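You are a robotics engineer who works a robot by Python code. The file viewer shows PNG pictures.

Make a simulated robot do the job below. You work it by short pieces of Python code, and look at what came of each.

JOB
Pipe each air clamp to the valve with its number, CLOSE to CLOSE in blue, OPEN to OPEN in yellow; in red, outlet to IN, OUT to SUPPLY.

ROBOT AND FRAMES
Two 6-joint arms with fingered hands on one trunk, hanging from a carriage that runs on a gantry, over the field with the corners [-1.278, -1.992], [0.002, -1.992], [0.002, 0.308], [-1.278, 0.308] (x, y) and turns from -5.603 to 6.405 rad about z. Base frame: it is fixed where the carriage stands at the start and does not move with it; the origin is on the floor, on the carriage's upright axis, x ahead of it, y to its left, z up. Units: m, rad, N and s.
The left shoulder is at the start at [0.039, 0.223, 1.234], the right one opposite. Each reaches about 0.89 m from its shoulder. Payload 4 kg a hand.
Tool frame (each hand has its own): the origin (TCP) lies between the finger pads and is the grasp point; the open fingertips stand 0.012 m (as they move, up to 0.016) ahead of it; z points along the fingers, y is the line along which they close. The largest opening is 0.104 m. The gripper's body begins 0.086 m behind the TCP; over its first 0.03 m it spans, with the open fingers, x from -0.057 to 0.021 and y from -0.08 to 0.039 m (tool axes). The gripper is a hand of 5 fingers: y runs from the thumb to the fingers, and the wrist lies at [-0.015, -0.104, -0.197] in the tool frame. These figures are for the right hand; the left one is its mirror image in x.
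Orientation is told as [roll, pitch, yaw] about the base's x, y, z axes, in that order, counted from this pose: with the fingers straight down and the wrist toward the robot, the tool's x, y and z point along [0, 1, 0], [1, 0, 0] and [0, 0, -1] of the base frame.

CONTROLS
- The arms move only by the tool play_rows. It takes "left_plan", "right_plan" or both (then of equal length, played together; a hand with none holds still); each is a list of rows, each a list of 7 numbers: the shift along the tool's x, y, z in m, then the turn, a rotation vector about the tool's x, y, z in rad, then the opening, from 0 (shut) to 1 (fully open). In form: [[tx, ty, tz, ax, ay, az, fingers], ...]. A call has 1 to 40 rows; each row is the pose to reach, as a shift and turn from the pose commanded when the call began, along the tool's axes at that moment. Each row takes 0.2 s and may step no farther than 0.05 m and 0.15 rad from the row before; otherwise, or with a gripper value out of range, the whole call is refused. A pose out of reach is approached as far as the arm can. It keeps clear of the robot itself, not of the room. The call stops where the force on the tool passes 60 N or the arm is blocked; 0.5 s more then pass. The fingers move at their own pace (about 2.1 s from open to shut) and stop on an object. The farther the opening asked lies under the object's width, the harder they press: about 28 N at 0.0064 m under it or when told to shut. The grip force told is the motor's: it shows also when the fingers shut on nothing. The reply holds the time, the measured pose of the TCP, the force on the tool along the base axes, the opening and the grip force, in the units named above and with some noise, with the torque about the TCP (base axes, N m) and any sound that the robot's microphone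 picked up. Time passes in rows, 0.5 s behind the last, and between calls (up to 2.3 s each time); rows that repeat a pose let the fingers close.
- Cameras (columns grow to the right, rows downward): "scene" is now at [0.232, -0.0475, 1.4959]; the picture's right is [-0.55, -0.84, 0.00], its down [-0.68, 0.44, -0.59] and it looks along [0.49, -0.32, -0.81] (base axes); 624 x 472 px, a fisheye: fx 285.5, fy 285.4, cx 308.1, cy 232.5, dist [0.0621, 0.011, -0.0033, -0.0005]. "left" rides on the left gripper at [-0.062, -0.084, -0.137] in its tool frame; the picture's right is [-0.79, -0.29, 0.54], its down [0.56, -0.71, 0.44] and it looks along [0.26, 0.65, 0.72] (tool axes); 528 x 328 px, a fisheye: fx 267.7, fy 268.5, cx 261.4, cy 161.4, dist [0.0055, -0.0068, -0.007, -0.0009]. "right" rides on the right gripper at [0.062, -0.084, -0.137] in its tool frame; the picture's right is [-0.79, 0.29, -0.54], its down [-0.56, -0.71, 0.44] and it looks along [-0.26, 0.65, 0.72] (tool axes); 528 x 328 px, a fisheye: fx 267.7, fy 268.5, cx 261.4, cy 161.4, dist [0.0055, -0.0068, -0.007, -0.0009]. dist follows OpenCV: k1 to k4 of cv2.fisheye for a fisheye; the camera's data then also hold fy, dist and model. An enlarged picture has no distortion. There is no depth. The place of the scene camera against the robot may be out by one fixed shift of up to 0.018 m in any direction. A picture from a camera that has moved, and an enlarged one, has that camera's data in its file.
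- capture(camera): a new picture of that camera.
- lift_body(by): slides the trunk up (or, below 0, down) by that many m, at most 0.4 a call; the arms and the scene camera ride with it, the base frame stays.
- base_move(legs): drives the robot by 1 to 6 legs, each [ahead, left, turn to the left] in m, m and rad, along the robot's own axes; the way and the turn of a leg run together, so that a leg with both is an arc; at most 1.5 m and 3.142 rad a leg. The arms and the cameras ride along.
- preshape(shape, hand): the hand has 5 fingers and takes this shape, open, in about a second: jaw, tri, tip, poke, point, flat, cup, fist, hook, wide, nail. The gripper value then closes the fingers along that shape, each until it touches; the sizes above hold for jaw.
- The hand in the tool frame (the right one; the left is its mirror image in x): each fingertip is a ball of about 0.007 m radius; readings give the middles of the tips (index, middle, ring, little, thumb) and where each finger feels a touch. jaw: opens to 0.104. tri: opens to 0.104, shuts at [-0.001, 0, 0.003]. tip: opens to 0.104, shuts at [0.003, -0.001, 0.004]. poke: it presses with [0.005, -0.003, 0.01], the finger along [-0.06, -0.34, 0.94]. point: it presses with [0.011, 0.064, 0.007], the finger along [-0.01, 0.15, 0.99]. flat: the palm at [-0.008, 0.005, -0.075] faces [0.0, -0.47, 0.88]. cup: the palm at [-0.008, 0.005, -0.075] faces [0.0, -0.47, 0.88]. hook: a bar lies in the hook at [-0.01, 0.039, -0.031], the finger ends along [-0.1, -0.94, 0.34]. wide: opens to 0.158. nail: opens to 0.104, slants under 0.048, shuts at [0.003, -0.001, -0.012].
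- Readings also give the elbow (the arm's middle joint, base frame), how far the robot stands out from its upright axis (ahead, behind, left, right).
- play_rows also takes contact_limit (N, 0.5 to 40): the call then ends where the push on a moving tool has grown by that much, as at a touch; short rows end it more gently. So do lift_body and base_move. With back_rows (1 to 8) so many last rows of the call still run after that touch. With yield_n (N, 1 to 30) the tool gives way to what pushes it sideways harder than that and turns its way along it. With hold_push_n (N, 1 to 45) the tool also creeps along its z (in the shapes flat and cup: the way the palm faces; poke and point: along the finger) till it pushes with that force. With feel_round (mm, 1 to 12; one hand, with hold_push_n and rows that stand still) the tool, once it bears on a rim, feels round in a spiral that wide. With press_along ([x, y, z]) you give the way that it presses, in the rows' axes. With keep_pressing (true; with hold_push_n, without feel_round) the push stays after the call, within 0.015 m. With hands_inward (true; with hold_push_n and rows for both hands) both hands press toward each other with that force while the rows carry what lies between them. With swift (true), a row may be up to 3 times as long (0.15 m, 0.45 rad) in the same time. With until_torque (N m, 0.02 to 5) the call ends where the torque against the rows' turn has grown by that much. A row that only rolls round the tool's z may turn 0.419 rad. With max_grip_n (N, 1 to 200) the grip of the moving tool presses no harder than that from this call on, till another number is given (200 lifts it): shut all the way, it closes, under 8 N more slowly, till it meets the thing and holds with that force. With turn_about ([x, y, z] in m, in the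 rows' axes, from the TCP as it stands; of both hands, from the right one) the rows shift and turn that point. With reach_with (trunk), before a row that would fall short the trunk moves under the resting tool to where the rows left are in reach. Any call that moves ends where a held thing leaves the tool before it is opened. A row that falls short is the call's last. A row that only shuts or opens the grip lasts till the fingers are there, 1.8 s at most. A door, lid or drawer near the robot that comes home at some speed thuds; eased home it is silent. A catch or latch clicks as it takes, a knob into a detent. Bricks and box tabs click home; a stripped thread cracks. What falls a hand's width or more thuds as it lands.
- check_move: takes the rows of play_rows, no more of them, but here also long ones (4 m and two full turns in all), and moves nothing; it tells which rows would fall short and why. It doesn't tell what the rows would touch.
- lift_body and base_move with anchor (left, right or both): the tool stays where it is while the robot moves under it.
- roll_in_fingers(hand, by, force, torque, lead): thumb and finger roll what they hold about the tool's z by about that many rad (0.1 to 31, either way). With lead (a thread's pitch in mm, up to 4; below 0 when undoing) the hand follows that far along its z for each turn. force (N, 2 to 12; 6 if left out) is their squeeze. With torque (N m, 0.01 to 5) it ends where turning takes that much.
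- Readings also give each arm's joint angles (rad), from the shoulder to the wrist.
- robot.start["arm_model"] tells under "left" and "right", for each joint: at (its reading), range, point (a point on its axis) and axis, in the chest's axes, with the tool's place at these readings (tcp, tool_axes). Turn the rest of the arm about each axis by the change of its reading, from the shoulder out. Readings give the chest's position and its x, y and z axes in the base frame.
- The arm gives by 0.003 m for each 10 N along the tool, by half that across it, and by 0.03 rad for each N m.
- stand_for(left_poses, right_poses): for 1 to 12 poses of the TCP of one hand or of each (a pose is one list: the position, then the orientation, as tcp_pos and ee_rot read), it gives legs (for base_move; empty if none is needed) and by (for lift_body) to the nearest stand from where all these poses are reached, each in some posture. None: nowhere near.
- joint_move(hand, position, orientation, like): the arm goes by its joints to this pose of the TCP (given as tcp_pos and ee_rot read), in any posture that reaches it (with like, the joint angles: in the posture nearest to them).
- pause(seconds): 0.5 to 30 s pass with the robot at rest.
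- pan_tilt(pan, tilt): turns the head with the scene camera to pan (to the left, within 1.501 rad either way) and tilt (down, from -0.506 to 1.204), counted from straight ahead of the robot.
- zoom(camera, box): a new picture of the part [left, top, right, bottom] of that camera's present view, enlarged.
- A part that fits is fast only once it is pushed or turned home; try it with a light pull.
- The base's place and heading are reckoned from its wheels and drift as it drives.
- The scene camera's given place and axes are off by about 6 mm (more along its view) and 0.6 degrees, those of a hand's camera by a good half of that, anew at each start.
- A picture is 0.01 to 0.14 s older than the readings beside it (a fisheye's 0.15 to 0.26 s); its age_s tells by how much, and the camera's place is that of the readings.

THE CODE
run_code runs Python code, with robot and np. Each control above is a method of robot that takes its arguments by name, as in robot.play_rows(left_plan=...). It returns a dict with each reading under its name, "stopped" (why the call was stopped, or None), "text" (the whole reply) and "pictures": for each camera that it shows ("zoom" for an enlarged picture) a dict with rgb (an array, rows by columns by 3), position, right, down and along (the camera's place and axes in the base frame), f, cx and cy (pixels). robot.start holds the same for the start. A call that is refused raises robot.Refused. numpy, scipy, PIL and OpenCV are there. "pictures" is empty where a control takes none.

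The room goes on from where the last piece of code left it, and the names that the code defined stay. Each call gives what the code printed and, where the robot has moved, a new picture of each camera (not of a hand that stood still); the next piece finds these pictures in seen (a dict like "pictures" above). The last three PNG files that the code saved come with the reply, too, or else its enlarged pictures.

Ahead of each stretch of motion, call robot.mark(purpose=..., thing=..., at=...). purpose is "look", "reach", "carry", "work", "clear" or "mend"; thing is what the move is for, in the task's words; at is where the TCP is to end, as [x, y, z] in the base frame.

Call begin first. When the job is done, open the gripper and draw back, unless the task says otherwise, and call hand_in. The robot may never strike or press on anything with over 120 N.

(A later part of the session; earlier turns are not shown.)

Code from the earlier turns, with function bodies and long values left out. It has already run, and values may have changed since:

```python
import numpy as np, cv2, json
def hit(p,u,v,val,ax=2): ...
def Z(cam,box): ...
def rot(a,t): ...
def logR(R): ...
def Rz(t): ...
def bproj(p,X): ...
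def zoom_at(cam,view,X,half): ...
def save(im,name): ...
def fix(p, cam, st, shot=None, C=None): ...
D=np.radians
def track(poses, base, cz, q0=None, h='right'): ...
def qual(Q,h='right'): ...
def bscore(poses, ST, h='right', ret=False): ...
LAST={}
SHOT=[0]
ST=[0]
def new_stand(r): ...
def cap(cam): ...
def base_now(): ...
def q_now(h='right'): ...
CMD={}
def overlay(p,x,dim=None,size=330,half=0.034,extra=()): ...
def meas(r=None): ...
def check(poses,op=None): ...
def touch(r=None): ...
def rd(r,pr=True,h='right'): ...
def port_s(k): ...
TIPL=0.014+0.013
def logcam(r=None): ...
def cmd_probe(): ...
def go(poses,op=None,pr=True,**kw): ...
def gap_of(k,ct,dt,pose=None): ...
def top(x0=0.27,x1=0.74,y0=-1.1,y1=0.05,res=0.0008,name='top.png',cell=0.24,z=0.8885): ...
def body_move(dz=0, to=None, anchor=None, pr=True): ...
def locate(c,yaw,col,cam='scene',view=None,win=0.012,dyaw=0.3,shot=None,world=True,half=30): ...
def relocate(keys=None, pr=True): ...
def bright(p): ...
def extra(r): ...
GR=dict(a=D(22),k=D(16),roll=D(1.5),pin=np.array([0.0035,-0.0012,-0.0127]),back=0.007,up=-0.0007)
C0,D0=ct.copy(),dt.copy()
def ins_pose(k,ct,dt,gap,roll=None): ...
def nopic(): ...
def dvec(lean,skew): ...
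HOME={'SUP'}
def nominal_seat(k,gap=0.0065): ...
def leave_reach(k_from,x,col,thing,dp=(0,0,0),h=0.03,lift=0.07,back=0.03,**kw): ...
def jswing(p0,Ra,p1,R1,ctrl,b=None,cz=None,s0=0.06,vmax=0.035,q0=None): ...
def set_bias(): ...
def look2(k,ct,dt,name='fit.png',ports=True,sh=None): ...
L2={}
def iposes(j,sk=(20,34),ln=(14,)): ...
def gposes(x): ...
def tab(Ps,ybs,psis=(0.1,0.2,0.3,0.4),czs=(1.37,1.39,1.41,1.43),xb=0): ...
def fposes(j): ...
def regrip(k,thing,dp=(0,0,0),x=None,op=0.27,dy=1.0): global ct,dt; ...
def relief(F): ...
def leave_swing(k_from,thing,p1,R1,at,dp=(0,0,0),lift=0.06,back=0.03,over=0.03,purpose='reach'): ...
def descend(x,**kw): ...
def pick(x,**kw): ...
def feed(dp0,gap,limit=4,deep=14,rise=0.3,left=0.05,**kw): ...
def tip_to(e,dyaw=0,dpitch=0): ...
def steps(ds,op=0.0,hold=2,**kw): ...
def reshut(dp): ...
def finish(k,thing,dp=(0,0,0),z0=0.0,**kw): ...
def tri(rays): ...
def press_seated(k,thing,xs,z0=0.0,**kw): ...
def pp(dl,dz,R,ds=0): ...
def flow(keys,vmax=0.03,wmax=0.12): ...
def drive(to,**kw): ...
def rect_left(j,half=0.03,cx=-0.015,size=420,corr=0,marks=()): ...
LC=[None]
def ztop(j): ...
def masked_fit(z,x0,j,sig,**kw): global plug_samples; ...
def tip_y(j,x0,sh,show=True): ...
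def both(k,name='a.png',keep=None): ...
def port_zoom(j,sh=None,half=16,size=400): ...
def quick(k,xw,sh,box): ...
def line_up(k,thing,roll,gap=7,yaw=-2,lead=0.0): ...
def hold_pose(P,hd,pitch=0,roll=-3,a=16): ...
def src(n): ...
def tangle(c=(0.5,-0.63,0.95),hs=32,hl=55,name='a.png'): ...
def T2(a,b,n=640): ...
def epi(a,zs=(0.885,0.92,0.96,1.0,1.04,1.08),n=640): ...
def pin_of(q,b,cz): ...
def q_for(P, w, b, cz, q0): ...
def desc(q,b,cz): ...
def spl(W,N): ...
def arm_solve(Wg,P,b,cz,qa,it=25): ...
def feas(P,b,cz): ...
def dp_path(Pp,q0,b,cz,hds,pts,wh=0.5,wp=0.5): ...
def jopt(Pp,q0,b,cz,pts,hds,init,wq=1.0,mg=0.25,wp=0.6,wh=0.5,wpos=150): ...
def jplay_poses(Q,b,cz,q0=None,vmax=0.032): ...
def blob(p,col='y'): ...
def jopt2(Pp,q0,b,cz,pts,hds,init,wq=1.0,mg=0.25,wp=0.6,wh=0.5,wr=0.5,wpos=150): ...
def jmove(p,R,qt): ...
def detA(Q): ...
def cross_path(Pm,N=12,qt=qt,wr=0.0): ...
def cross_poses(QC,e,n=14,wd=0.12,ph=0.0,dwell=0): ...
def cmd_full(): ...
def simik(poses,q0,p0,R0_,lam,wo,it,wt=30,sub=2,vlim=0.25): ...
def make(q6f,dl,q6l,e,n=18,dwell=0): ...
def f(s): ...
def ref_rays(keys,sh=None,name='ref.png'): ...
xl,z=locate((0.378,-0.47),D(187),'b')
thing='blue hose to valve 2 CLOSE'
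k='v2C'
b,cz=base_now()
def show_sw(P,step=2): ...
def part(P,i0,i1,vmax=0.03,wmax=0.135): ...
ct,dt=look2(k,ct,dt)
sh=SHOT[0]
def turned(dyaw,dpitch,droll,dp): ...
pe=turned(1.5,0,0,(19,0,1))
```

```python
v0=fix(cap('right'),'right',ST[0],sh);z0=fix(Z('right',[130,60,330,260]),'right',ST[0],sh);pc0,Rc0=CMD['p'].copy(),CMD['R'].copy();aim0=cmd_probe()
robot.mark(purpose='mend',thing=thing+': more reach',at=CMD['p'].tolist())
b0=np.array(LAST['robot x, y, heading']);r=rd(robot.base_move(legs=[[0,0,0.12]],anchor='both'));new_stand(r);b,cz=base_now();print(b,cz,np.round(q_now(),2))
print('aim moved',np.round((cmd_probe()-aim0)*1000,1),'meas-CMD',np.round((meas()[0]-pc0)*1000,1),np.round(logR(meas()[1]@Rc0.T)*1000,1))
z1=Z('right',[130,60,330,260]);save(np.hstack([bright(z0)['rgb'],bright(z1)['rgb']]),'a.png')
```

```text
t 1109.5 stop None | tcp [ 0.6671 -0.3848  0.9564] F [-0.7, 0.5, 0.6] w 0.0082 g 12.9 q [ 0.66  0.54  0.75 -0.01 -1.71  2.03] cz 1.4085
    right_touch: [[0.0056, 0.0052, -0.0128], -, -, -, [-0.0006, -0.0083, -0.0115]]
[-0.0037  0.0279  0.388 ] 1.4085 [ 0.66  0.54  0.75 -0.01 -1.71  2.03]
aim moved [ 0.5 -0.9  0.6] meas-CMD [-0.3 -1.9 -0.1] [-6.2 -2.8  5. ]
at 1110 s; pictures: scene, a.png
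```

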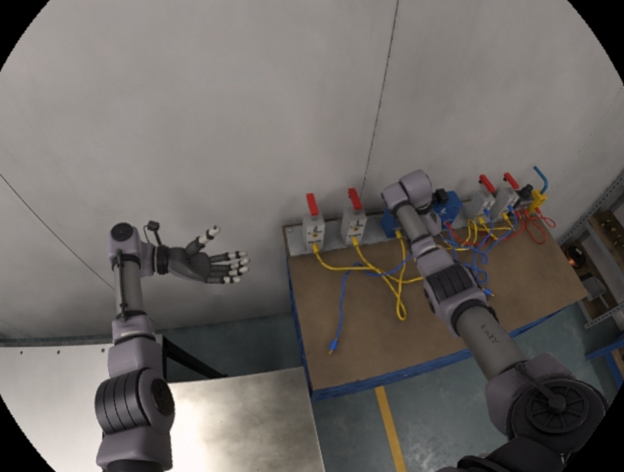

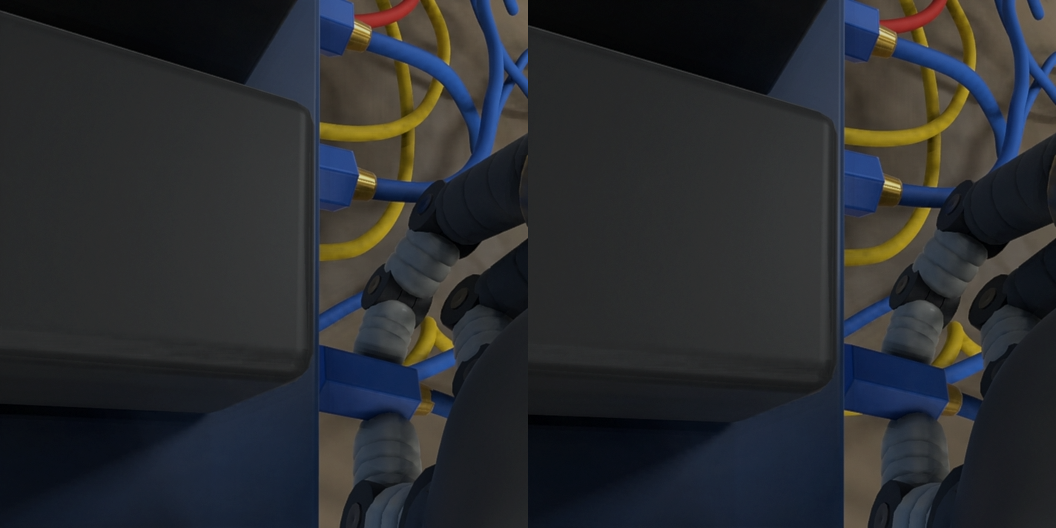

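```python
def match(a,b_,u,v,h=22,s=20):
    A=a['rgb'].astype(np.float32);B=b_['rgb'].astype(np.float32);t=A[v-h:v+h,u-h:u+h];w=B[v-h-s:v+h+s,u-h-s:u+h+s];m=cv2.matchTemplate(w,t,cv2.TM_CCOEFF_NORMED);j,i=np.unravel_index(m.argmax(),m.shape)
    di=(m[j,i-1]-m[j,i+1])/(2*(m[j,i-1]-2*m[j,i]+m[j,i+1]));dj=(m[j-1,i]-m[j+1,i])/(2*(m[j-1,i]-2*m[j,i]+m[j+1,i]));return np.array([i+di-s,j+dj-s]),m.max()
for n_,(u,v_),zz in[('v3C',(360,184),0.975),('held',(415,395),0.97),('cap',(295,365),1.046)]:
    d,sc=match(z0,z1,u,v_,h=18,s=16);print(n_,np.round(d,1),round(float(sc),2),np.round((hit(z0,u+d[0],v_+d[1],zz)-hit(z0,u,v_,zz))*1000,2))
sh2,view=relocate();print(port_s(k))
save(np.hstack([rect_left(k,half=0.02,cx=-0.012,size=500,corr=0),rect_left(k,half=0.02,cx=-0.012,size=500,corr=L2['corr'])]),'a.png');print(L2['corr'])
```

```text
v3C [-2.3  6. ] 0.99 [0.76 1.97 0.  ]
held [-0.7  0.7] 0.92 [0.23 0.18 0.  ]
cap [-5.  10.9] 0.97 [0.51 1.11 0.  ]
stand 15 ports ['c2C', 'c1C'] drift mm [-0.3 -2.6  2.5] was [-0.7 -2.1  2.7] rms px 0.1
(array([ 0.7122, -0.3866,  0.9752]), np.float64(0.0022275163719412427))
[ 0.0022 -0.0005 -0.0002]
at 1113 s; pictures: a.png
```

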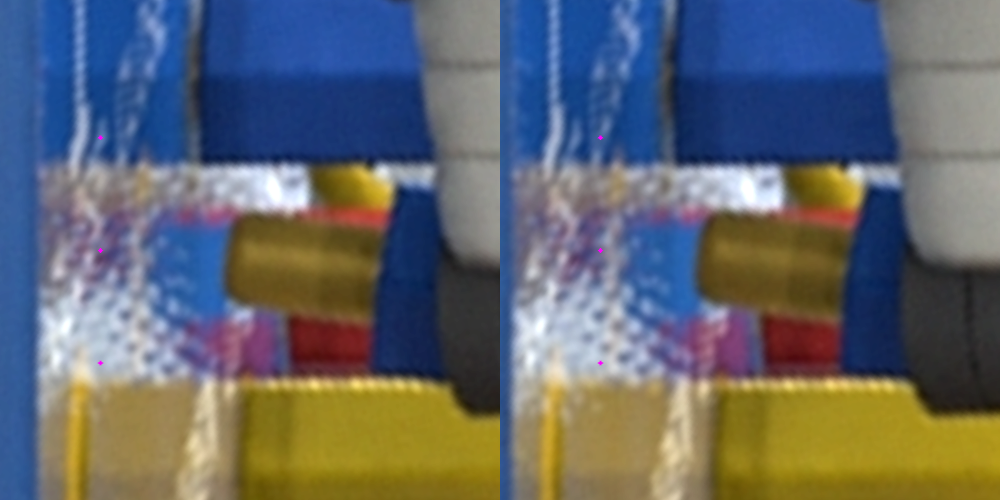

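```python
o=gap_of(k,ct,dt,(CMD['p'],CMD['R']));CMD['p']=CMD['p']+(np.array([-7.1,-1.5,-0.7])-o)/1000;set_bias()
robot.mark(purpose='work',thing=thing,at=(CMD['p']+[0.014,0,0.003]).tolist())
r=feed((0,1.2,0.4),7.1,limit=8,deep=11.5,rise=0.45);both(k)
```

```text
aim minus true, mm [0.4 0.2 0.6]
feed t 1118.2 stopped in row 8 ( of 10 F [-0.7, -1.0, 0.4] grip 28.3 tip [ 4.6 -0.2  0.2] []
at 1118 s; pictures: scene, right, a.png
```

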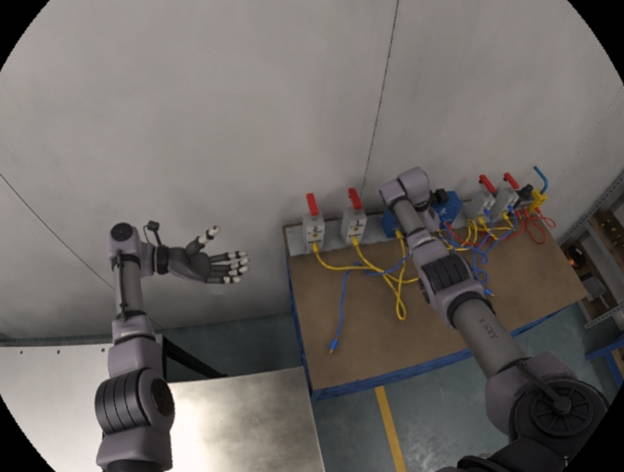

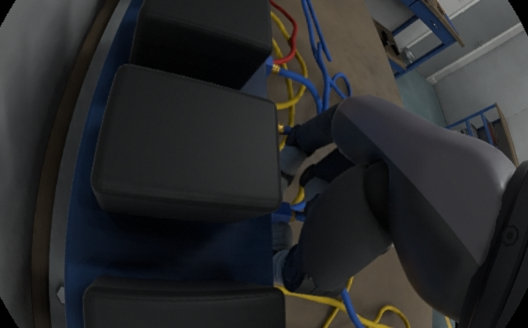

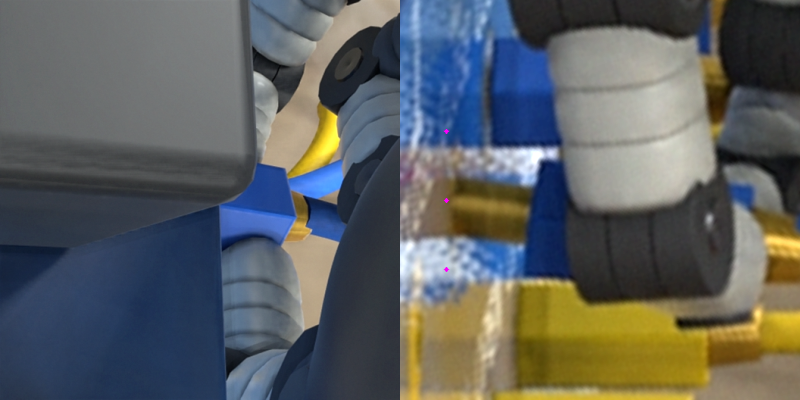

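```python
print(LAST['stopped'],np.round(q_now(),2),gap_of(k,ct,dt,(CMD['p'],CMD['R'])))
X,yw=port_s(k);vl=fix(cap('left'),'left',ST[0]);z=zoom_at('left',vl,X+[-0.01,0,0.05],42);save(cv2.resize(np.clip(bright(z)['rgb']*1.3,0,255).astype(np.uint8),(700,700),interpolation=cv2.INTER_CUBIC),'a.png')
```

```text
stopped in row 8 (right hand): the force on the tool changed by as much as was asked; the commanded pose now lies on the row's line, as far along as the tool got [ 0.74  0.52  0.62 -0.05 -1.66  2.02] [ 2.5 -0.5  0.3]
at 1118 s; pictures: a.png
```

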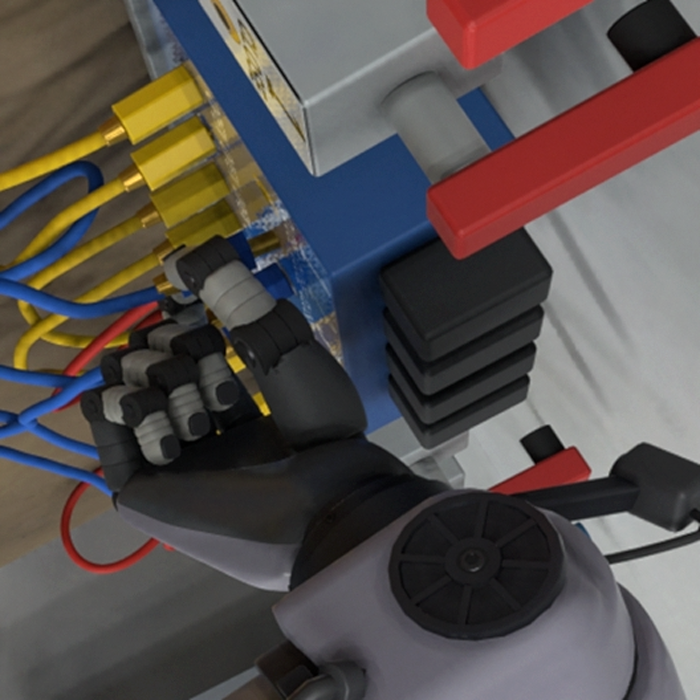

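```python
def rock(seq,hold=2,**kw):
    pa,Ra=CMD['p'].copy(),CMD['R'].copy();pin=pa+Ra@GR['pin'];P=[]
    for dpi,dyaw,d in seq:
        R=Rz(D(dyaw))@rot([0,-1.,0],D(dpi))@Ra;P.append((pin+np.array(d)/1000-R@GR['pin'],R))
    r=go(P+P[-1:]*hold,0.0,pr=False,**kw);F=np.array(r.get('right_mean force',r['right_ft_force']));print('t',r['time'],r['stopped'] or '','F',F,'grip',r['right_grip_force'],extra(r));return F
F=rock([(1,0,(1.5,0,1.0)),(2.5,0,(3,0,2.5)),(4.5,0,(4.5,0,3.8)),(7,0,(6,0,4.8)),(9,0,(7.5,0,5.2))]);both(k)
```

```text
t 1119.7  F [-4.66 -1.66 -3.85] grip 27.7 []
at 1120 s; pictures: scene, right, a.png
```

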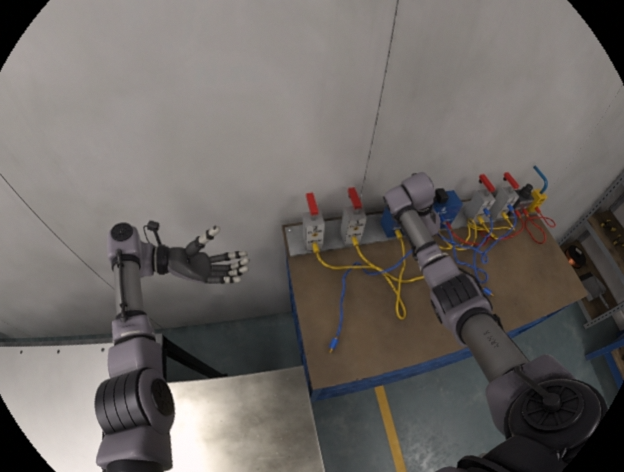

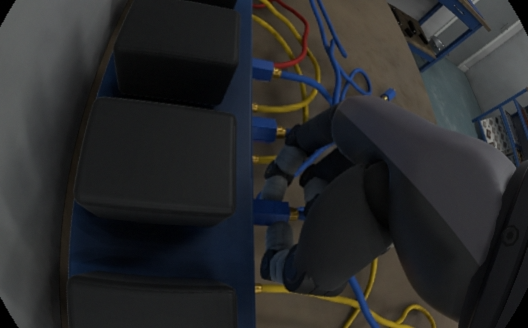

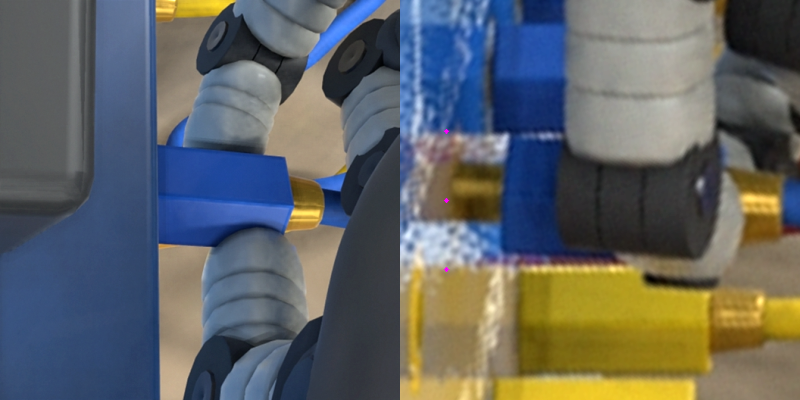

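```python
r=regrip(k,thing,(-2.0,-0.8,-1.2),x=nominal_seat(k,0.0080)+[0,0,-0.001,0,0,0],op=0.26);both(k);touch()
```

```text
t 1122.4  F [0.0, 0.3, -0.3] None tip [4.3 1.  1.3] []
   tips [[0.0079, 0.0175, -0.0123], [-0.0104, -0.0039, -0.047], [0.0003, -0.0187, -0.0126]] touch None
at 1122 s; pictures: scene, right, a.png
```

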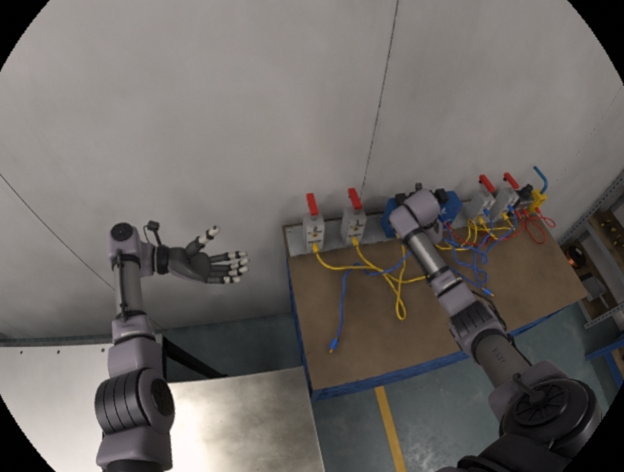

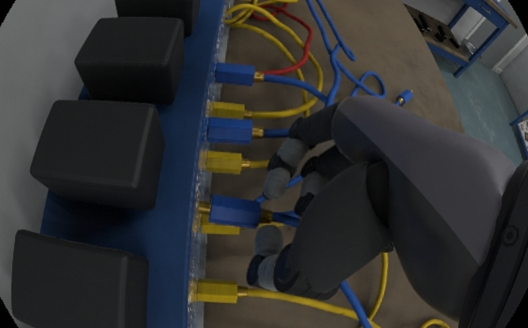

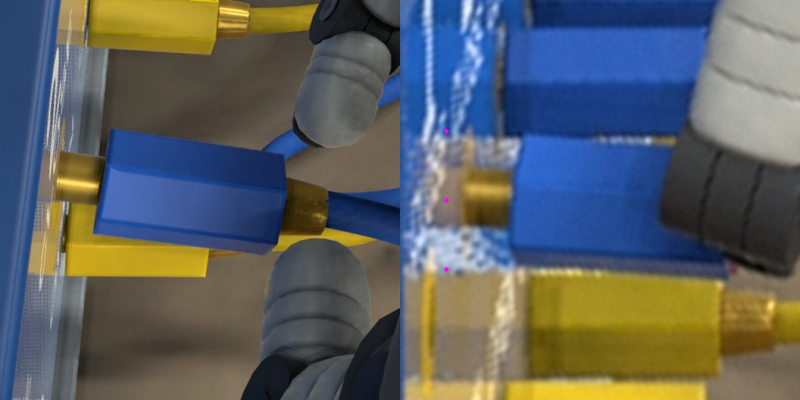

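```python
F=finish(k,thing,dp=(-1.0,1.5,-3.2),y0=0.6,zs=0.2,dist=18);print(k in HOME)
```

```text
shut t 1124.4 F [-1.2, 0.2, 0.3] w 0.0028 grip 27.3
   tips [[0.006, 0.0045, -0.0124], [-0.0097, -0.004, -0.0552], [0.0, -0.0098, -0.0147]] touch [[0.0068, 0.0018, -0.0138], None, None, None, [0.0044, -0.0065, -0.0137]]
level -0.2000000000000005
push t 1126.7  from [ 4.   1.5 -4.2] F [-18.43  -1.66  -4.31] grip 27.7 tip [12.1  0.4 -1.1] ['heard: snap']
glide [-14.5  -2.1  -5.2] t 1127.9 F [ 3.11 -1.34 -2.6 ] grip 28.2 tip [10.3 -0.3 -1.5]  
True
at 1128 s; pictures: scene, right, a.png
```

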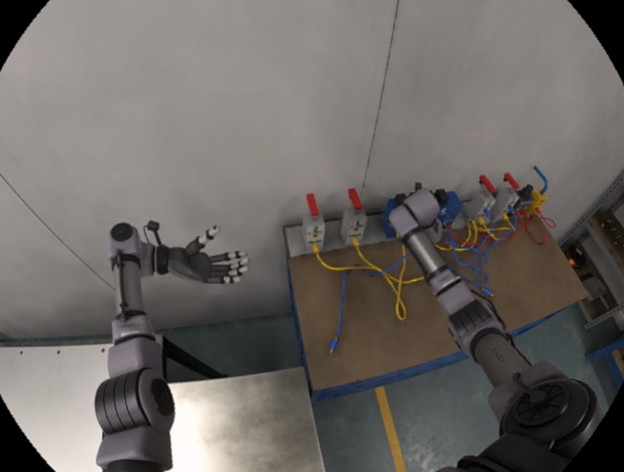

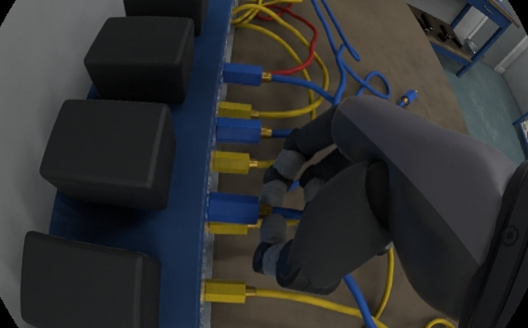

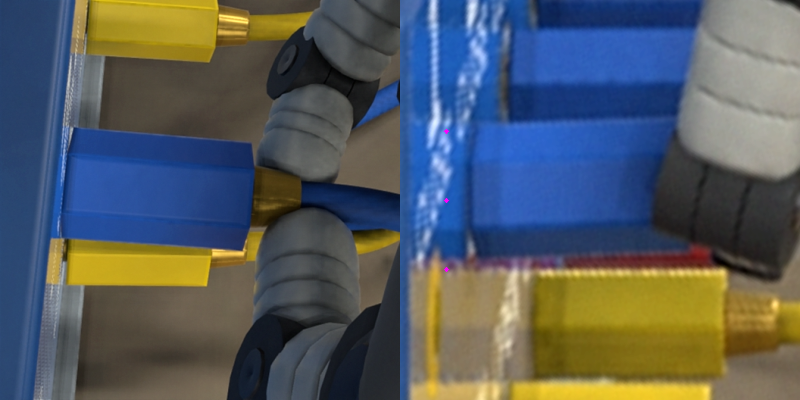

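```python
top(0.28,0.74,-0.68,0.07,res=0.0007)
x,z=locate((0.399,-0.04),D(145),'b');x[3]%=2*np.pi;save(overlay(bright(z),x,size=300,half=0.04),'fit.png')
for st_ in[(0,0.028,0.388,1.4085),(0,0.06,0.28,1.4085),(0,0.08,0.28,1.4085),(0,0.10,0.28,1.4085),(0,0.08,0.33,1.4085),(0,0.10,0.22,1.4085),(0,0.12,0.28,1.4085),(0,0.12,0.28,1.43),(0,0.10,0.34,1.43)]:
    o=[]
    for j in('c2C','v1C','c1C'):
        Ps=iposes(j,sk=(20,32),ln=(6,20))+[fposes(j)];m=min(bscore(P_,[st_])[0] for P_ in Ps);T=track([P_[-1] for P_ in Ps],np.array(st_[:3]),st_[3]);o.append('%s %.2f elb %s'%(j,m,None if T is None else np.round(T[:,2].min(),2)))
    print(st_,o,'picks',[round(float(bscore(gposes(x_),[st_])[0]),2) for x_ in(x,xl)])
```

```text
plug scene [ 0.4027 -0.0437  0.8883] yaw 144.1 pitch -0.5 inl 0.69 score 1.39
(0, 0.028, 0.388, 1.4085) ['c2C 0.04 elb 0.44', 'v1C 0.09 elb 0.72', 'c1C -0.00 elb 0.77'] picks [0.36, 0.38]
(0, 0.06, 0.28, 1.4085) ['c2C -9.00 elb None', 'v1C -9.00 elb None', 'c1C 0.09 elb 0.51'] picks [0.41, 0.44]
(0, 0.08, 0.28, 1.4085) ['c2C -9.00 elb None', 'v1C -9.00 elb None', 'c1C 0.09 elb 0.53'] picks [0.4, 0.31]
(0, 0.1, 0.28, 1.4085) ['c2C 0.09 elb 0.28', 'v1C -9.00 elb None', 'c1C 0.10 elb 0.53'] picks [0.4, -9.0]
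(0, 0.08, 0.33, 1.4085) ['c2C 0.06 elb 0.45', 'v1C 0.19 elb 0.37', 'c1C 0.05 elb 0.67'] picks [0.37, 0.32]
(0, 0.1, 0.22, 1.4085) ['c2C -9.00 elb None', 'v1C -9.00 elb None', 'c1C 0.10 elb 0.21'] picks [0.43, -9.0]
(0, 0.12, 0.28, 1.4085) ['c2C 0.09 elb 0.38', 'v1C -9.00 elb None', 'c1C 0.11 elb 0.52'] picks [0.4, -9.0]
(0, 0.12, 0.28, 1.43) ['c2C -9.00 elb None', 'v1C -9.00 elb None', 'c1C 0.18 elb 0.35'] picks [0.46, -9.0]
(0, 0.1, 0.34, 1.43) ['c2C 0.11 elb 0.41', 'v1C -9.00 elb None', 'c1C 0.12 elb 0.59'] picks [0.43, -9.0]
at 1128 s; pictures: top.png, fit.png
```

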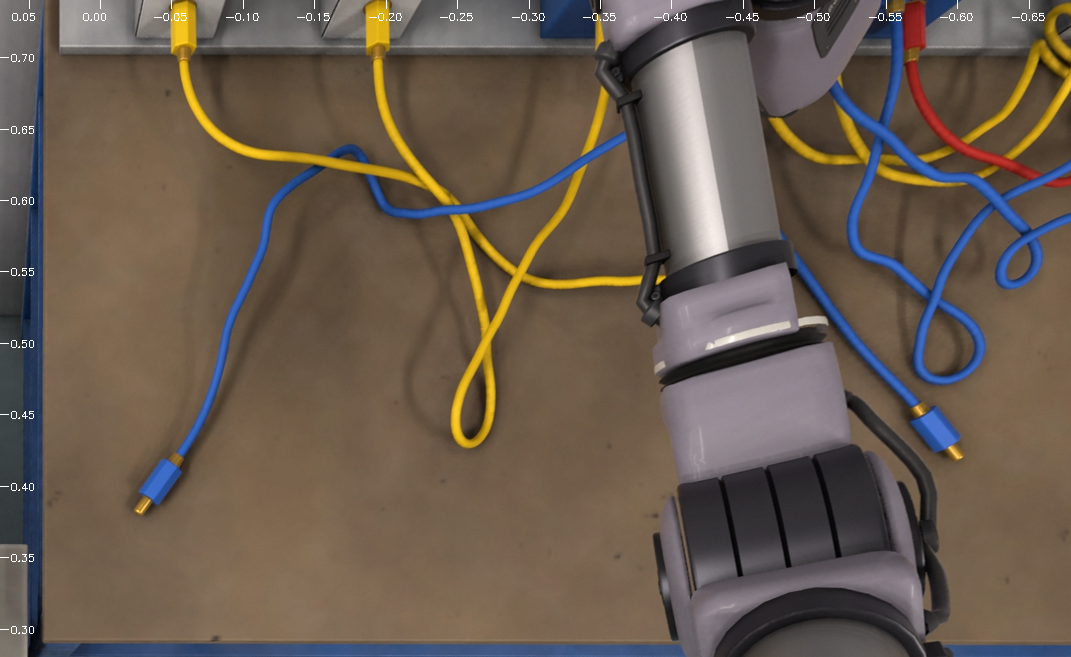

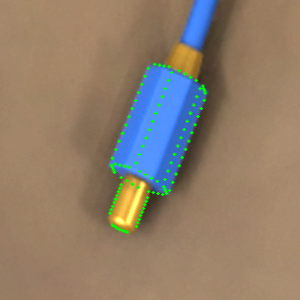

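```python
def ip2(j):return [[ins_pose(j,C0,dvec(l_,s_),g) for g in(0.03,-0.012)] for s_ in(22,30) for l_ in(7,18)]+[fposes(j)]
ys=np.arange(0.028,0.13,0.025);print(ys);czs=(1.41,1.43,1.45,1.47,1.49)
for j in('c2C','v1C','c1C'):print(j);tab(ip2(j),ys,psis=(0.388,0.45,0.52),czs=czs)
print('pick');tab([gposes(x)],ys,psis=(0.388,0.45,0.52),czs=czs)
print('pick BB left');tab([gposes(xl)],ys,psis=(0.388,0.45,0.52),czs=czs)
```

```text
[0.028 0.053 0.078 0.103 0.128]
c2C
0.39  1 1 0 0 0 |  2 2 2 1 1 |  . 3 3 3 3 |  . . 1 4 4 |  . . . . .
0.45  0 0 . . . |  1 1 1 0 0 |  2 2 2 2 2 |  2 3 3 3 3 |  . . 4 4 4
0.52  . . . . . |  0 0 0 0 0 |  1 1 1 1 1 |  2 2 2 2 2 |  4 4 3 3 3
v1C
0.39  2 3 3 4 4 |  3 4 5 4 . |  5 5 3 . . |  4 . . . . |  . . . . .
0.45  2 2 3 4 5 |  3 3 4 5 4 |  4 5 5 4 . |  5 6 3 . . |  4 . . . .
0.52  2 3 3 4 5 |  3 3 4 5 6 |  4 5 5 6 4 |  5 6 7 4 . |  6 6 3 . .
c1C
0.39  0 0 0 1 1 |  1 1 2 2 2 |  3 3 3 3 3 |  4 4 4 4 5 |  3 4 4 4 2
0.45  . . 0 0 0 |  0 1 1 1 2 |  2 2 2 2 3 |  3 3 3 4 4 |  4 5 5 5 5
0.52  . . . 0 0 |  0 0 0 1 1 |  1 1 1 2 2 |  2 2 3 3 4 |  3 4 4 4 5
pick
0.39  7 7 6 7 7 |  8 8 8 8 8 |  9 9 9 9 9 |  9 9 9 9 9 |  9 9 9 9 9
0.45  6 6 6 6 6 |  7 7 7 7 8 |  9 9 8 9 9 |  9 9 9 9 9 |  9 9 9 9 9
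0.52  6 6 6 6 6 |  7 7 7 7 7 |  8 8 8 8 8 |  9 9 9 9 9 |  9 9 9 9 9
pick BB left
0.39  7 8 6 . . |  9 7 3 . . |  9 5 . . . |  7 . . . . |  1 . . . .
0.45  5 7 6 . . |  8 7 3 . . |  9 5 . . . |  7 . . . . |  2 . . . .
0.52  . 4 6 . . |  5 7 2 . . |  8 5 . . . |  6 . . . . |  1 . . . .
at 1128 s; pictures: none, as the robot has not moved
```

```python
thing='blue hose to clamp 2 CLOSE';x1=leave_reach('v2C',x,'b',thing,dp=relief(F)*[0.5,1,1],lift=0.07)
```

```text
rows 23 qual (np.float64(0.24), 0.15)
[[0.672, -0.386, 0.971], [0.656, -0.379, 0.997], [0.638, -0.366, 1.008], [0.618, -0.348, 1.013], [0.597, -0.325, 1.015], [0.573, -0.297, 1.014], [0.546, -0.263, 1.011], [0.516, -0.22, 1.005], [0.481, -0.167, 0.992], [0.446, -0.112, 0.972], [0.416, -0.062, 0.937], [0.408, -0.048, 0.902]]
t 1133.4  F [-0.3, 0.1, 0.5] []
   camera pose - aim mm [-0.3 -0.4 -1.4] [-5.3 -3.4  8.9]
plug right [ 0.4023 -0.0428  0.8883] yaw 145.4 pitch -0.6 inl 0.51 score 1.30
   vs scene mm [-0.4  0.9 -0. ] deg 1.3
at 1133 s; pictures: scene, right, fit.png
```

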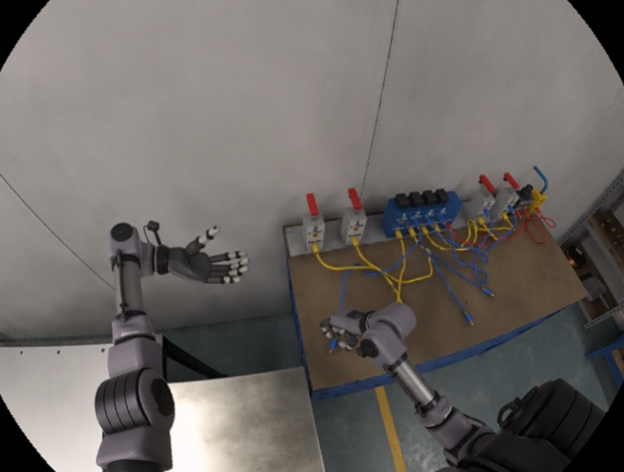

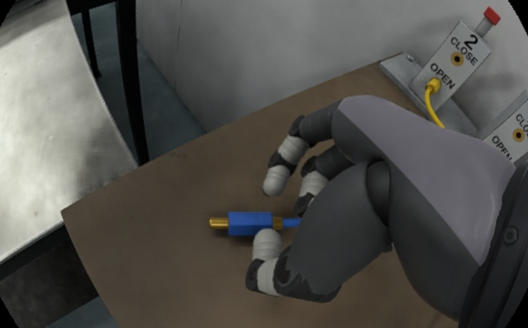

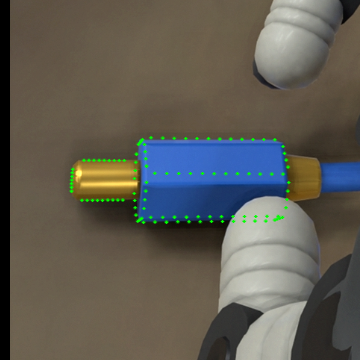

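```python
r=pick(x1)
```

```text
t 1135.2  tcp [0.4089, -0.0465, 0.8728] aim [ 0.4082 -0.0468  0.8721] mean F [-0.89, 1.25, 7.22] T [0.07, -0.14, 0.0]
   tips [[0.0069, 0.017, -0.0127], [-0.0105, -0.0043, -0.0471], [0.0008, -0.0208, -0.013]] touch [[0.0042, 0.0207, -0.0073], None, None, None, None]
landed True
t 1137.3  tcp [0.4091, -0.0465, 0.8733] F [1.0, 1.6, 6.6] [0.73, 1.12, 5.65] w 0.0117 grip 28.0 []
   tips [[0.0058, 0.0099, -0.0142], [-0.0106, -0.003, -0.0566], [-0.0009, -0.0114, -0.0156]] touch [[0.0051, 0.0068, -0.0125], None, None, None, [-0.0006, -0.0076, -0.0142]]
at 1137 s; pictures: scene, right, r.png
```

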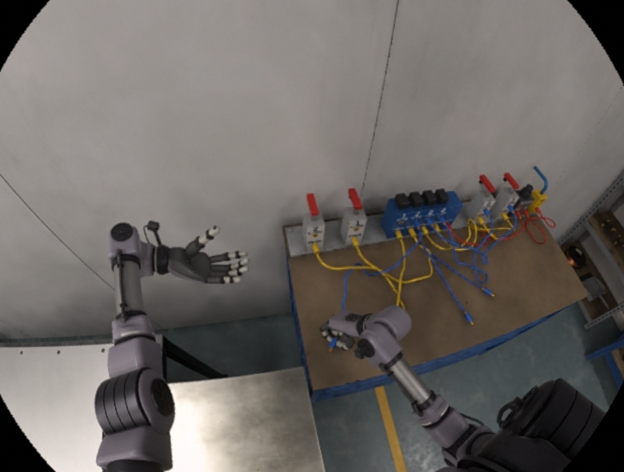

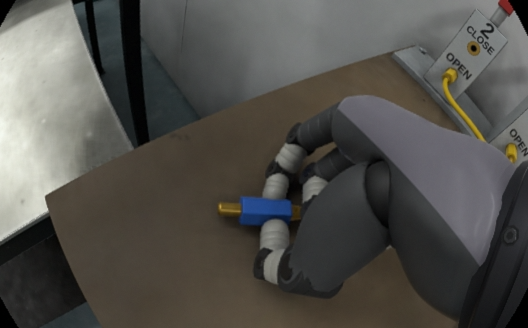

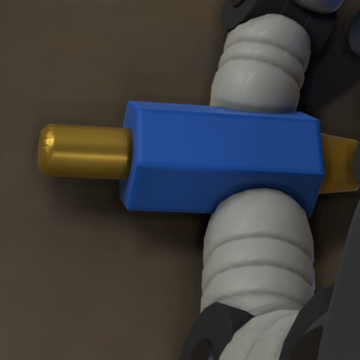

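```python
k='c2C';LC[0]=None;dt=dvec(15,24);ct=np.array([0.0035,-0.0013,-0.0127])+dt*0.007
robot.mark(purpose='carry',thing=thing,at=ins_pose(k,ct,dt,-0.007)[0].tolist())
body_move(dz=1.43-base_now()[1],pr=False);b,cz=base_now()
pre,Rp=ins_pose(k,ct,dt,0.034);p0=CMD['p'].copy()
P=jswing(p0,CMD['R'].copy(),pre,Rp,[p0+[0.01,0,0.08],pre+[-0.10,0,0.02]],s0=0.06,vmax=0.03);show_sw(P,3)
if qual(track(P,b,cz,q_now()))[0]>0.08:
    r=go(P,0.0,max_grip_n=200);logcam();ct,dt=look2(k,ct,dt);set_bias()
```

```text
22 (np.float64(0.22), 0.18) det max -20.8
   [ 0.41  -0.048  0.916] hd 146 pitch -1 roll 3 det -23 [-0.32  0.13  2.05  0.45 -1.19 -0.06]
   [ 0.437 -0.049  0.953] hd 126 pitch 4 roll -0 det -21 [-0.27  0.11  2.11  0.3  -1.28  0.35]
   [ 0.467 -0.051  0.969] hd 104 pitch 10 roll -5 det -22 [-0.19  0.08  2.08  0.16 -1.38  0.75]
   [ 0.496 -0.052  0.977] hd 81 pitch 13 roll -11 det -24 [-0.1   0.04  2.02  0.02 -1.47  1.12]
   [ 0.528 -0.054  0.981] hd 57 pitch 13 roll -16 det -28 [ 0.   -0.    1.93 -0.11 -1.56  1.49]
   [ 0.562 -0.055  0.982] hd 34 pitch 11 roll -19 det -34 [ 0.14 -0.04  1.77 -0.25 -1.65  1.86]
   [ 0.605 -0.054  0.979] hd 12 pitch 7 roll -17 det -42 [ 0.34 -0.07  1.48 -0.38 -1.73  2.23]
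   [ 0.643 -0.052  0.974] hd 1 pitch -1 roll -9 det -45 [ 0.59 -0.07  1.03 -0.46 -1.79  2.44]
t 1143.1 stop None | tcp [ 0.6438 -0.0518  0.9601] F [0.8, 0.7, 0.4] w 0.0075 g 12.5 q [ 0.58 -0.07  1.04 -0.45 -1.8   2.45] cz 1.4293
    right_touch: [[0.0046, 0.0059, -0.0123], -, -, -, [0.0, -0.008, -0.0132]]
pnp ['c2C', 'c1C'] shift mm [-1.7 -0.  -0.3] rms 0.93
held [ 7.9 -4.  -9.9] lean 17.7 skew 25.6 low by 0.2 | tip rel port [-36.3   0.2  -2.8] reading [-35.   -0.4  -3.5] yaw,pitch [ 1.7 -0.8] | scores right 0.73 left 0.69 ring 0.19 [-4.  9.] dl 2.2 dx 0.5
   aim minus true, mm [ 0.7 -0.3  0. ]
at 1143 s; pictures: scene, right, left, fit.png
```

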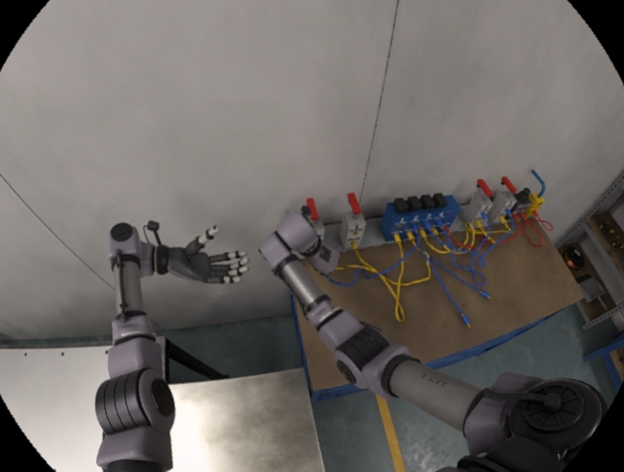

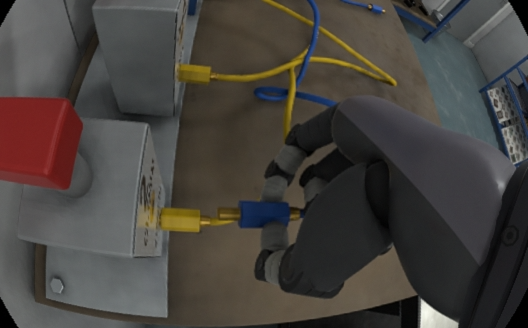

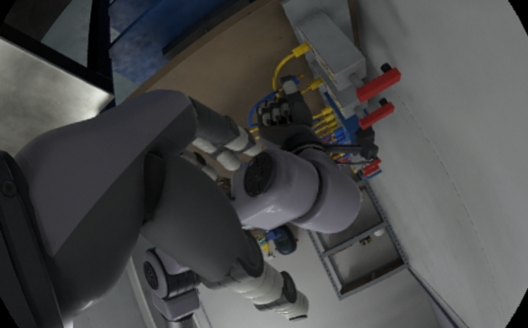

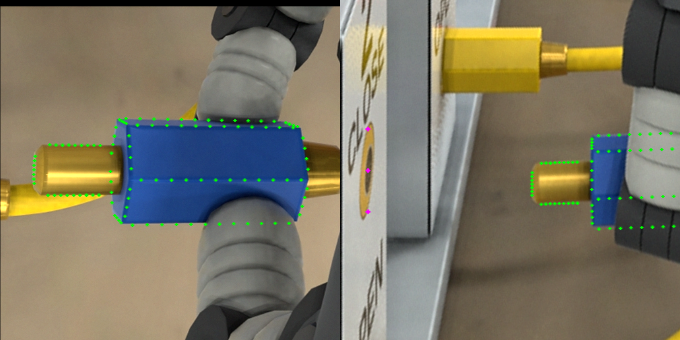

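```python
e,info=line_up(k,thing,L2['x'][5],yaw=-3);print(LAST['right_ft_force'],np.round(q_now(),2),check([(CMD['p']+[0.02,0,0.003],CMD['R'])],0.0).split('\n')[0])
```

```text
t 1144.3 grip 12.2 quick: tip [-7.1  1.5  2. ] yaw,pitch [-3.4  2. ] scores [0.69 0.72 0.   2.  ]
[0.8, 0.4, -0.6] [ 0.67 -0.05  0.9  -0.43 -1.72  2.56] every row is in reach
at 1144 s; pictures: scene, right, fit.png
```

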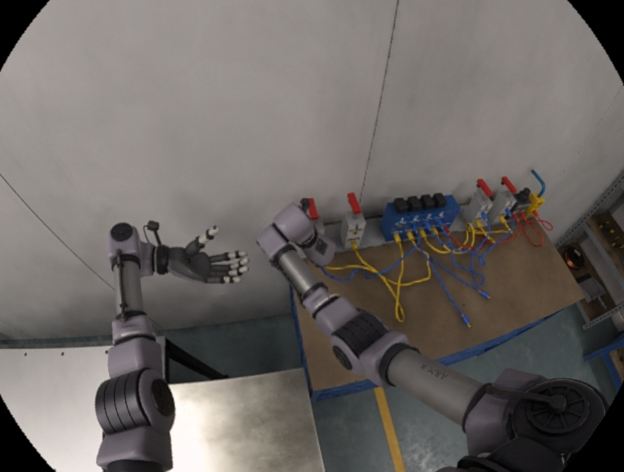

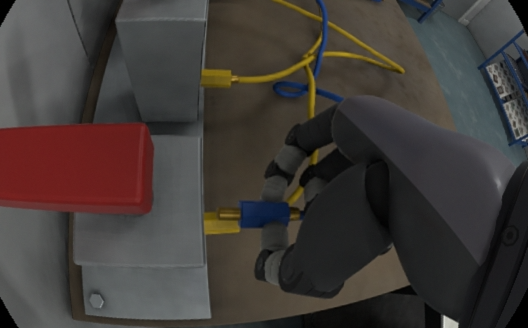

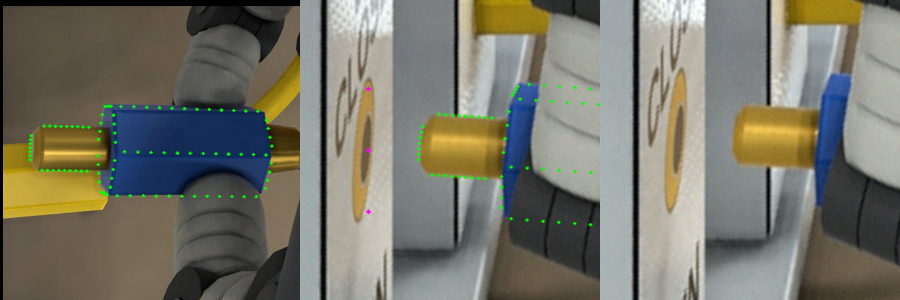

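```python
sh=SHOT[0];X,yw=port_s(k)
zt=fix(Z('right',[120,120,280,280]),'right',ST[0],sh)
def rect_top(z,x0,x1,y0,y1,zz,res=0.0001):
    xs=np.arange(x1,x0,-res);ys=np.arange(y1,y0,-res);Pg=np.stack(np.broadcast_arrays(xs[:,None],ys[None,:],np.full((1,1),zz)),-1);uv=bproj(z,Pg.reshape(-1,3)).reshape(len(xs),len(ys),2).astype(np.float32)
    return cv2.remap(bright(z)['rgb'],uv[...,0],uv[...,1],cv2.INTER_CUBIC)
im=rect_top(zt,X[0]-0.01,X[0]+0.02,X[1]-0.035,X[1]+0.035,1.02);im[:,350]=(255,0,255);print(zt['position'],X)
g=im[120:180].astype(float).mean((0,2));dg=np.abs(np.gradient(cv2.GaussianBlur(g[None],(0,0),2)[0]));print('edges',dg[40:200].argmax()+40,dg[500:660].argmax()+500)
save(im,'a.png');E=ref_rays(['c1O'],sh)
```

```text
[ 0.7167 -0.0286  1.1256] [ 0.7114 -0.052   0.9752]
edges 59 656
c1O score 0.45 [ 2.4  1.4 -0. ] slope 0.77
own slope 0.16
at 1144 s; pictures: a.png, ref.png
```

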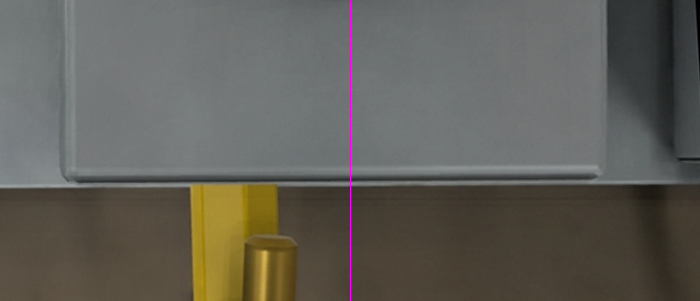

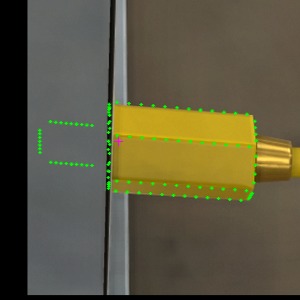

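```python
r=feed((0,-0.2,-0.6),7.1,limit=8,deep=11.0);both(k)
```

```text
feed t 1146.7  of 9 F [-4.3, -0.6, -2.1] grip 28.4 tip [ 8.7 -0.4 -1. ] []
at 1147 s; pictures: scene, right, a.png
```

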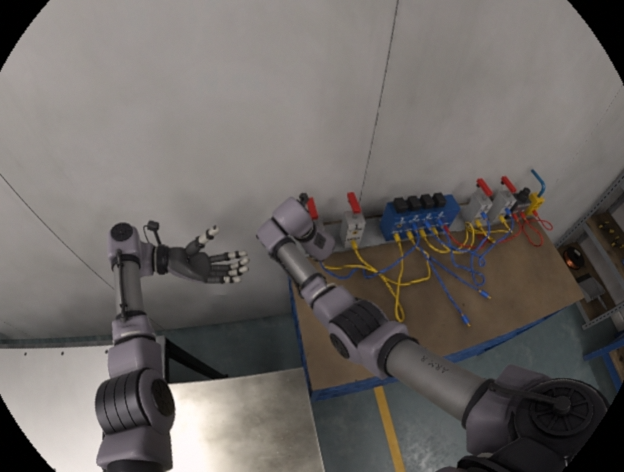

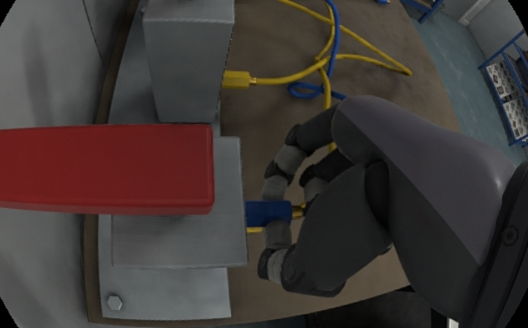

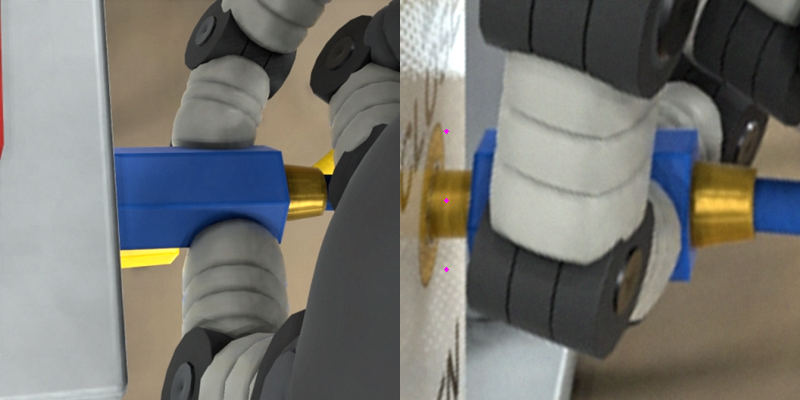

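```python
r=regrip(k,thing,(-2.2,-0.3,-1.0),x=nominal_seat(k,0.0080)+[0,0,-0.001,0,0,0],op=0.26);both(k);touch()
```

```text
t 1149.1  F [-0.3, -0.3, 0.2] None tip [5.6 1.  0.1] []
   tips [[0.0075, 0.0185, -0.0121], [-0.0093, -0.0029, -0.0463], [0.0004, -0.019, -0.0124]] touch None
at 1149 s; pictures: scene, right, a.png
```

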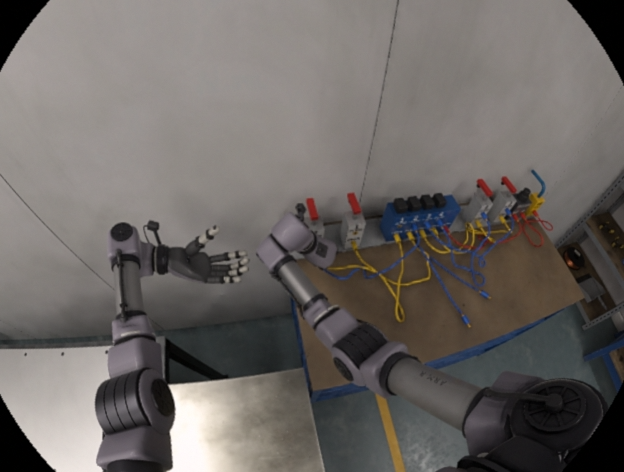

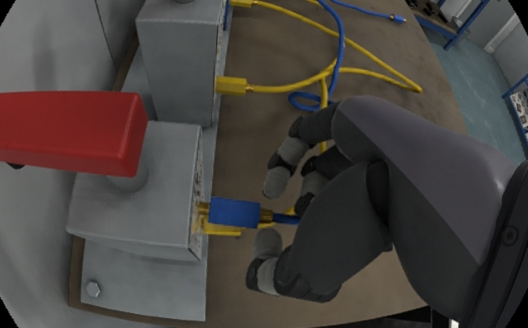

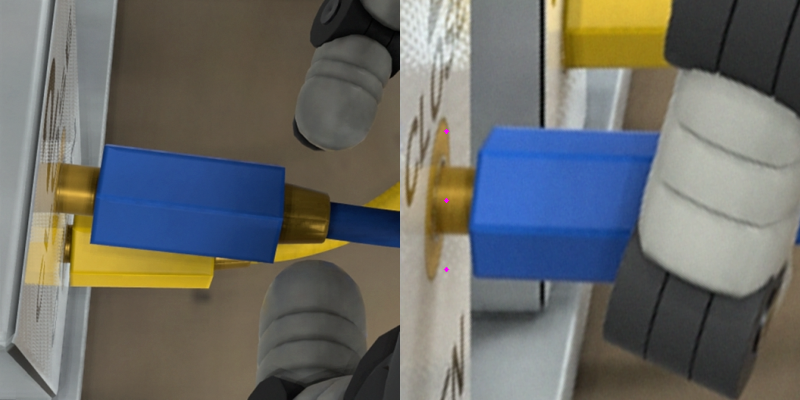

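```python
F=finish(k,thing,dp=(-1.0,1.2,0.3),y0=1.5,zs=0.2,dist=17.5);print(k in HOME)
```

```text
shut t 1151.2 F [-0.7, 0.3, 0.1] w 0.0023 grip 12.4
   tips [[0.0056, 0.0053, -0.0125], [-0.0102, -0.0033, -0.0543], [0.0001, -0.0102, -0.0126]] touch [[0.0061, 0.0014, -0.0109], None, None, None, [0.0039, -0.0052, -0.0125]]
level 0.8500000000000001
push t 1153.3  from [ 4.   1.2 -0.7] F [-17.5   -2.38  -0.53] grip 27.9 tip [13.3  1.3 -0.5] ['heard: snap']
glide [-13.9  -2.3  -3.5] t 1154.6 F [ 2.76 -0.19 -0.31] grip 28.4 tip [10.1 -0.2  1. ]  
True
at 1155 s; pictures: scene, right, a.png
```

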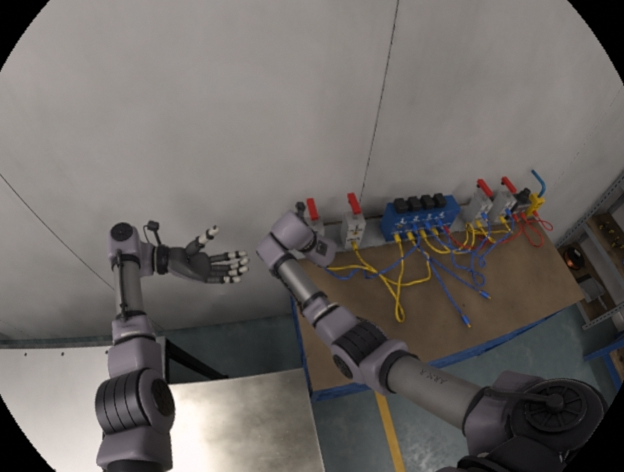

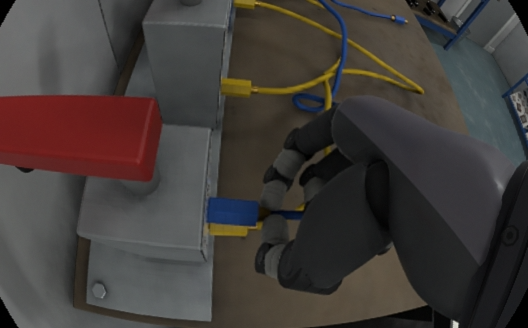

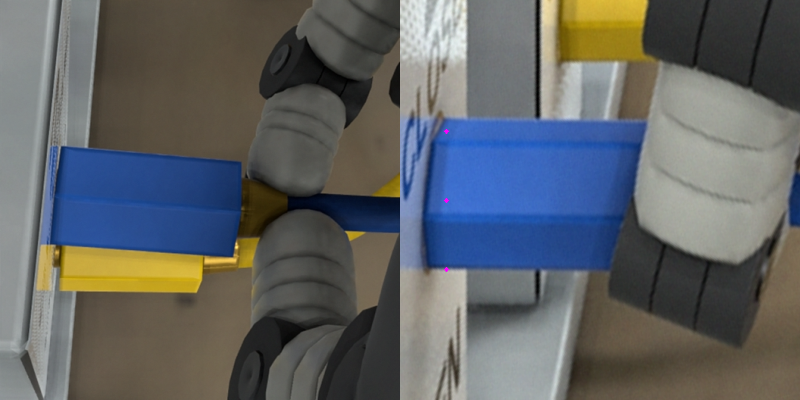

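```python
top(0.28,0.74,-0.68,0.07,res=0.0007)
vs=fix(cap('scene'),'scene',ST[0]);vl=fix(cap('left'),'left',ST[0])
a=zoom_at('scene',vs,np.array([0.63,-0.39,0.92]),26);c_=zoom_at('left',vl,np.array([0.63,-0.39,0.92]),30)
zs_,zl_=fix(a,'scene',ST[0]),fix(c_,'left',ST[0]);save(np.hstack([cv2.resize(bright(q)['rgb'],(640,640),interpolation=cv2.INTER_CUBIC) for q in(a,c_)]),'a.png')
xl,z=locate((0.378,-0.47),D(190),'b');xl[3]%=2*np.pi;xr,z2=locate((0.442,-0.585),D(220),'b');xr[3]%=2*np.pi
save(np.hstack([overlay(bright(z),xl,size=300,half=0.04),overlay(bright(z2),xr,size=300,half=0.04)]),'fit.png')
```

```text
plug scene [ 0.3788 -0.4728  0.8883] yaw 190.7 pitch -0.1 inl 0.93 score 1.21
plug scene [ 0.4415 -0.5863  0.8883] yaw 219.0 pitch 0.3 inl 0.96 score 1.19
at 1155 s; pictures: top.png, a.png, fit.png
```

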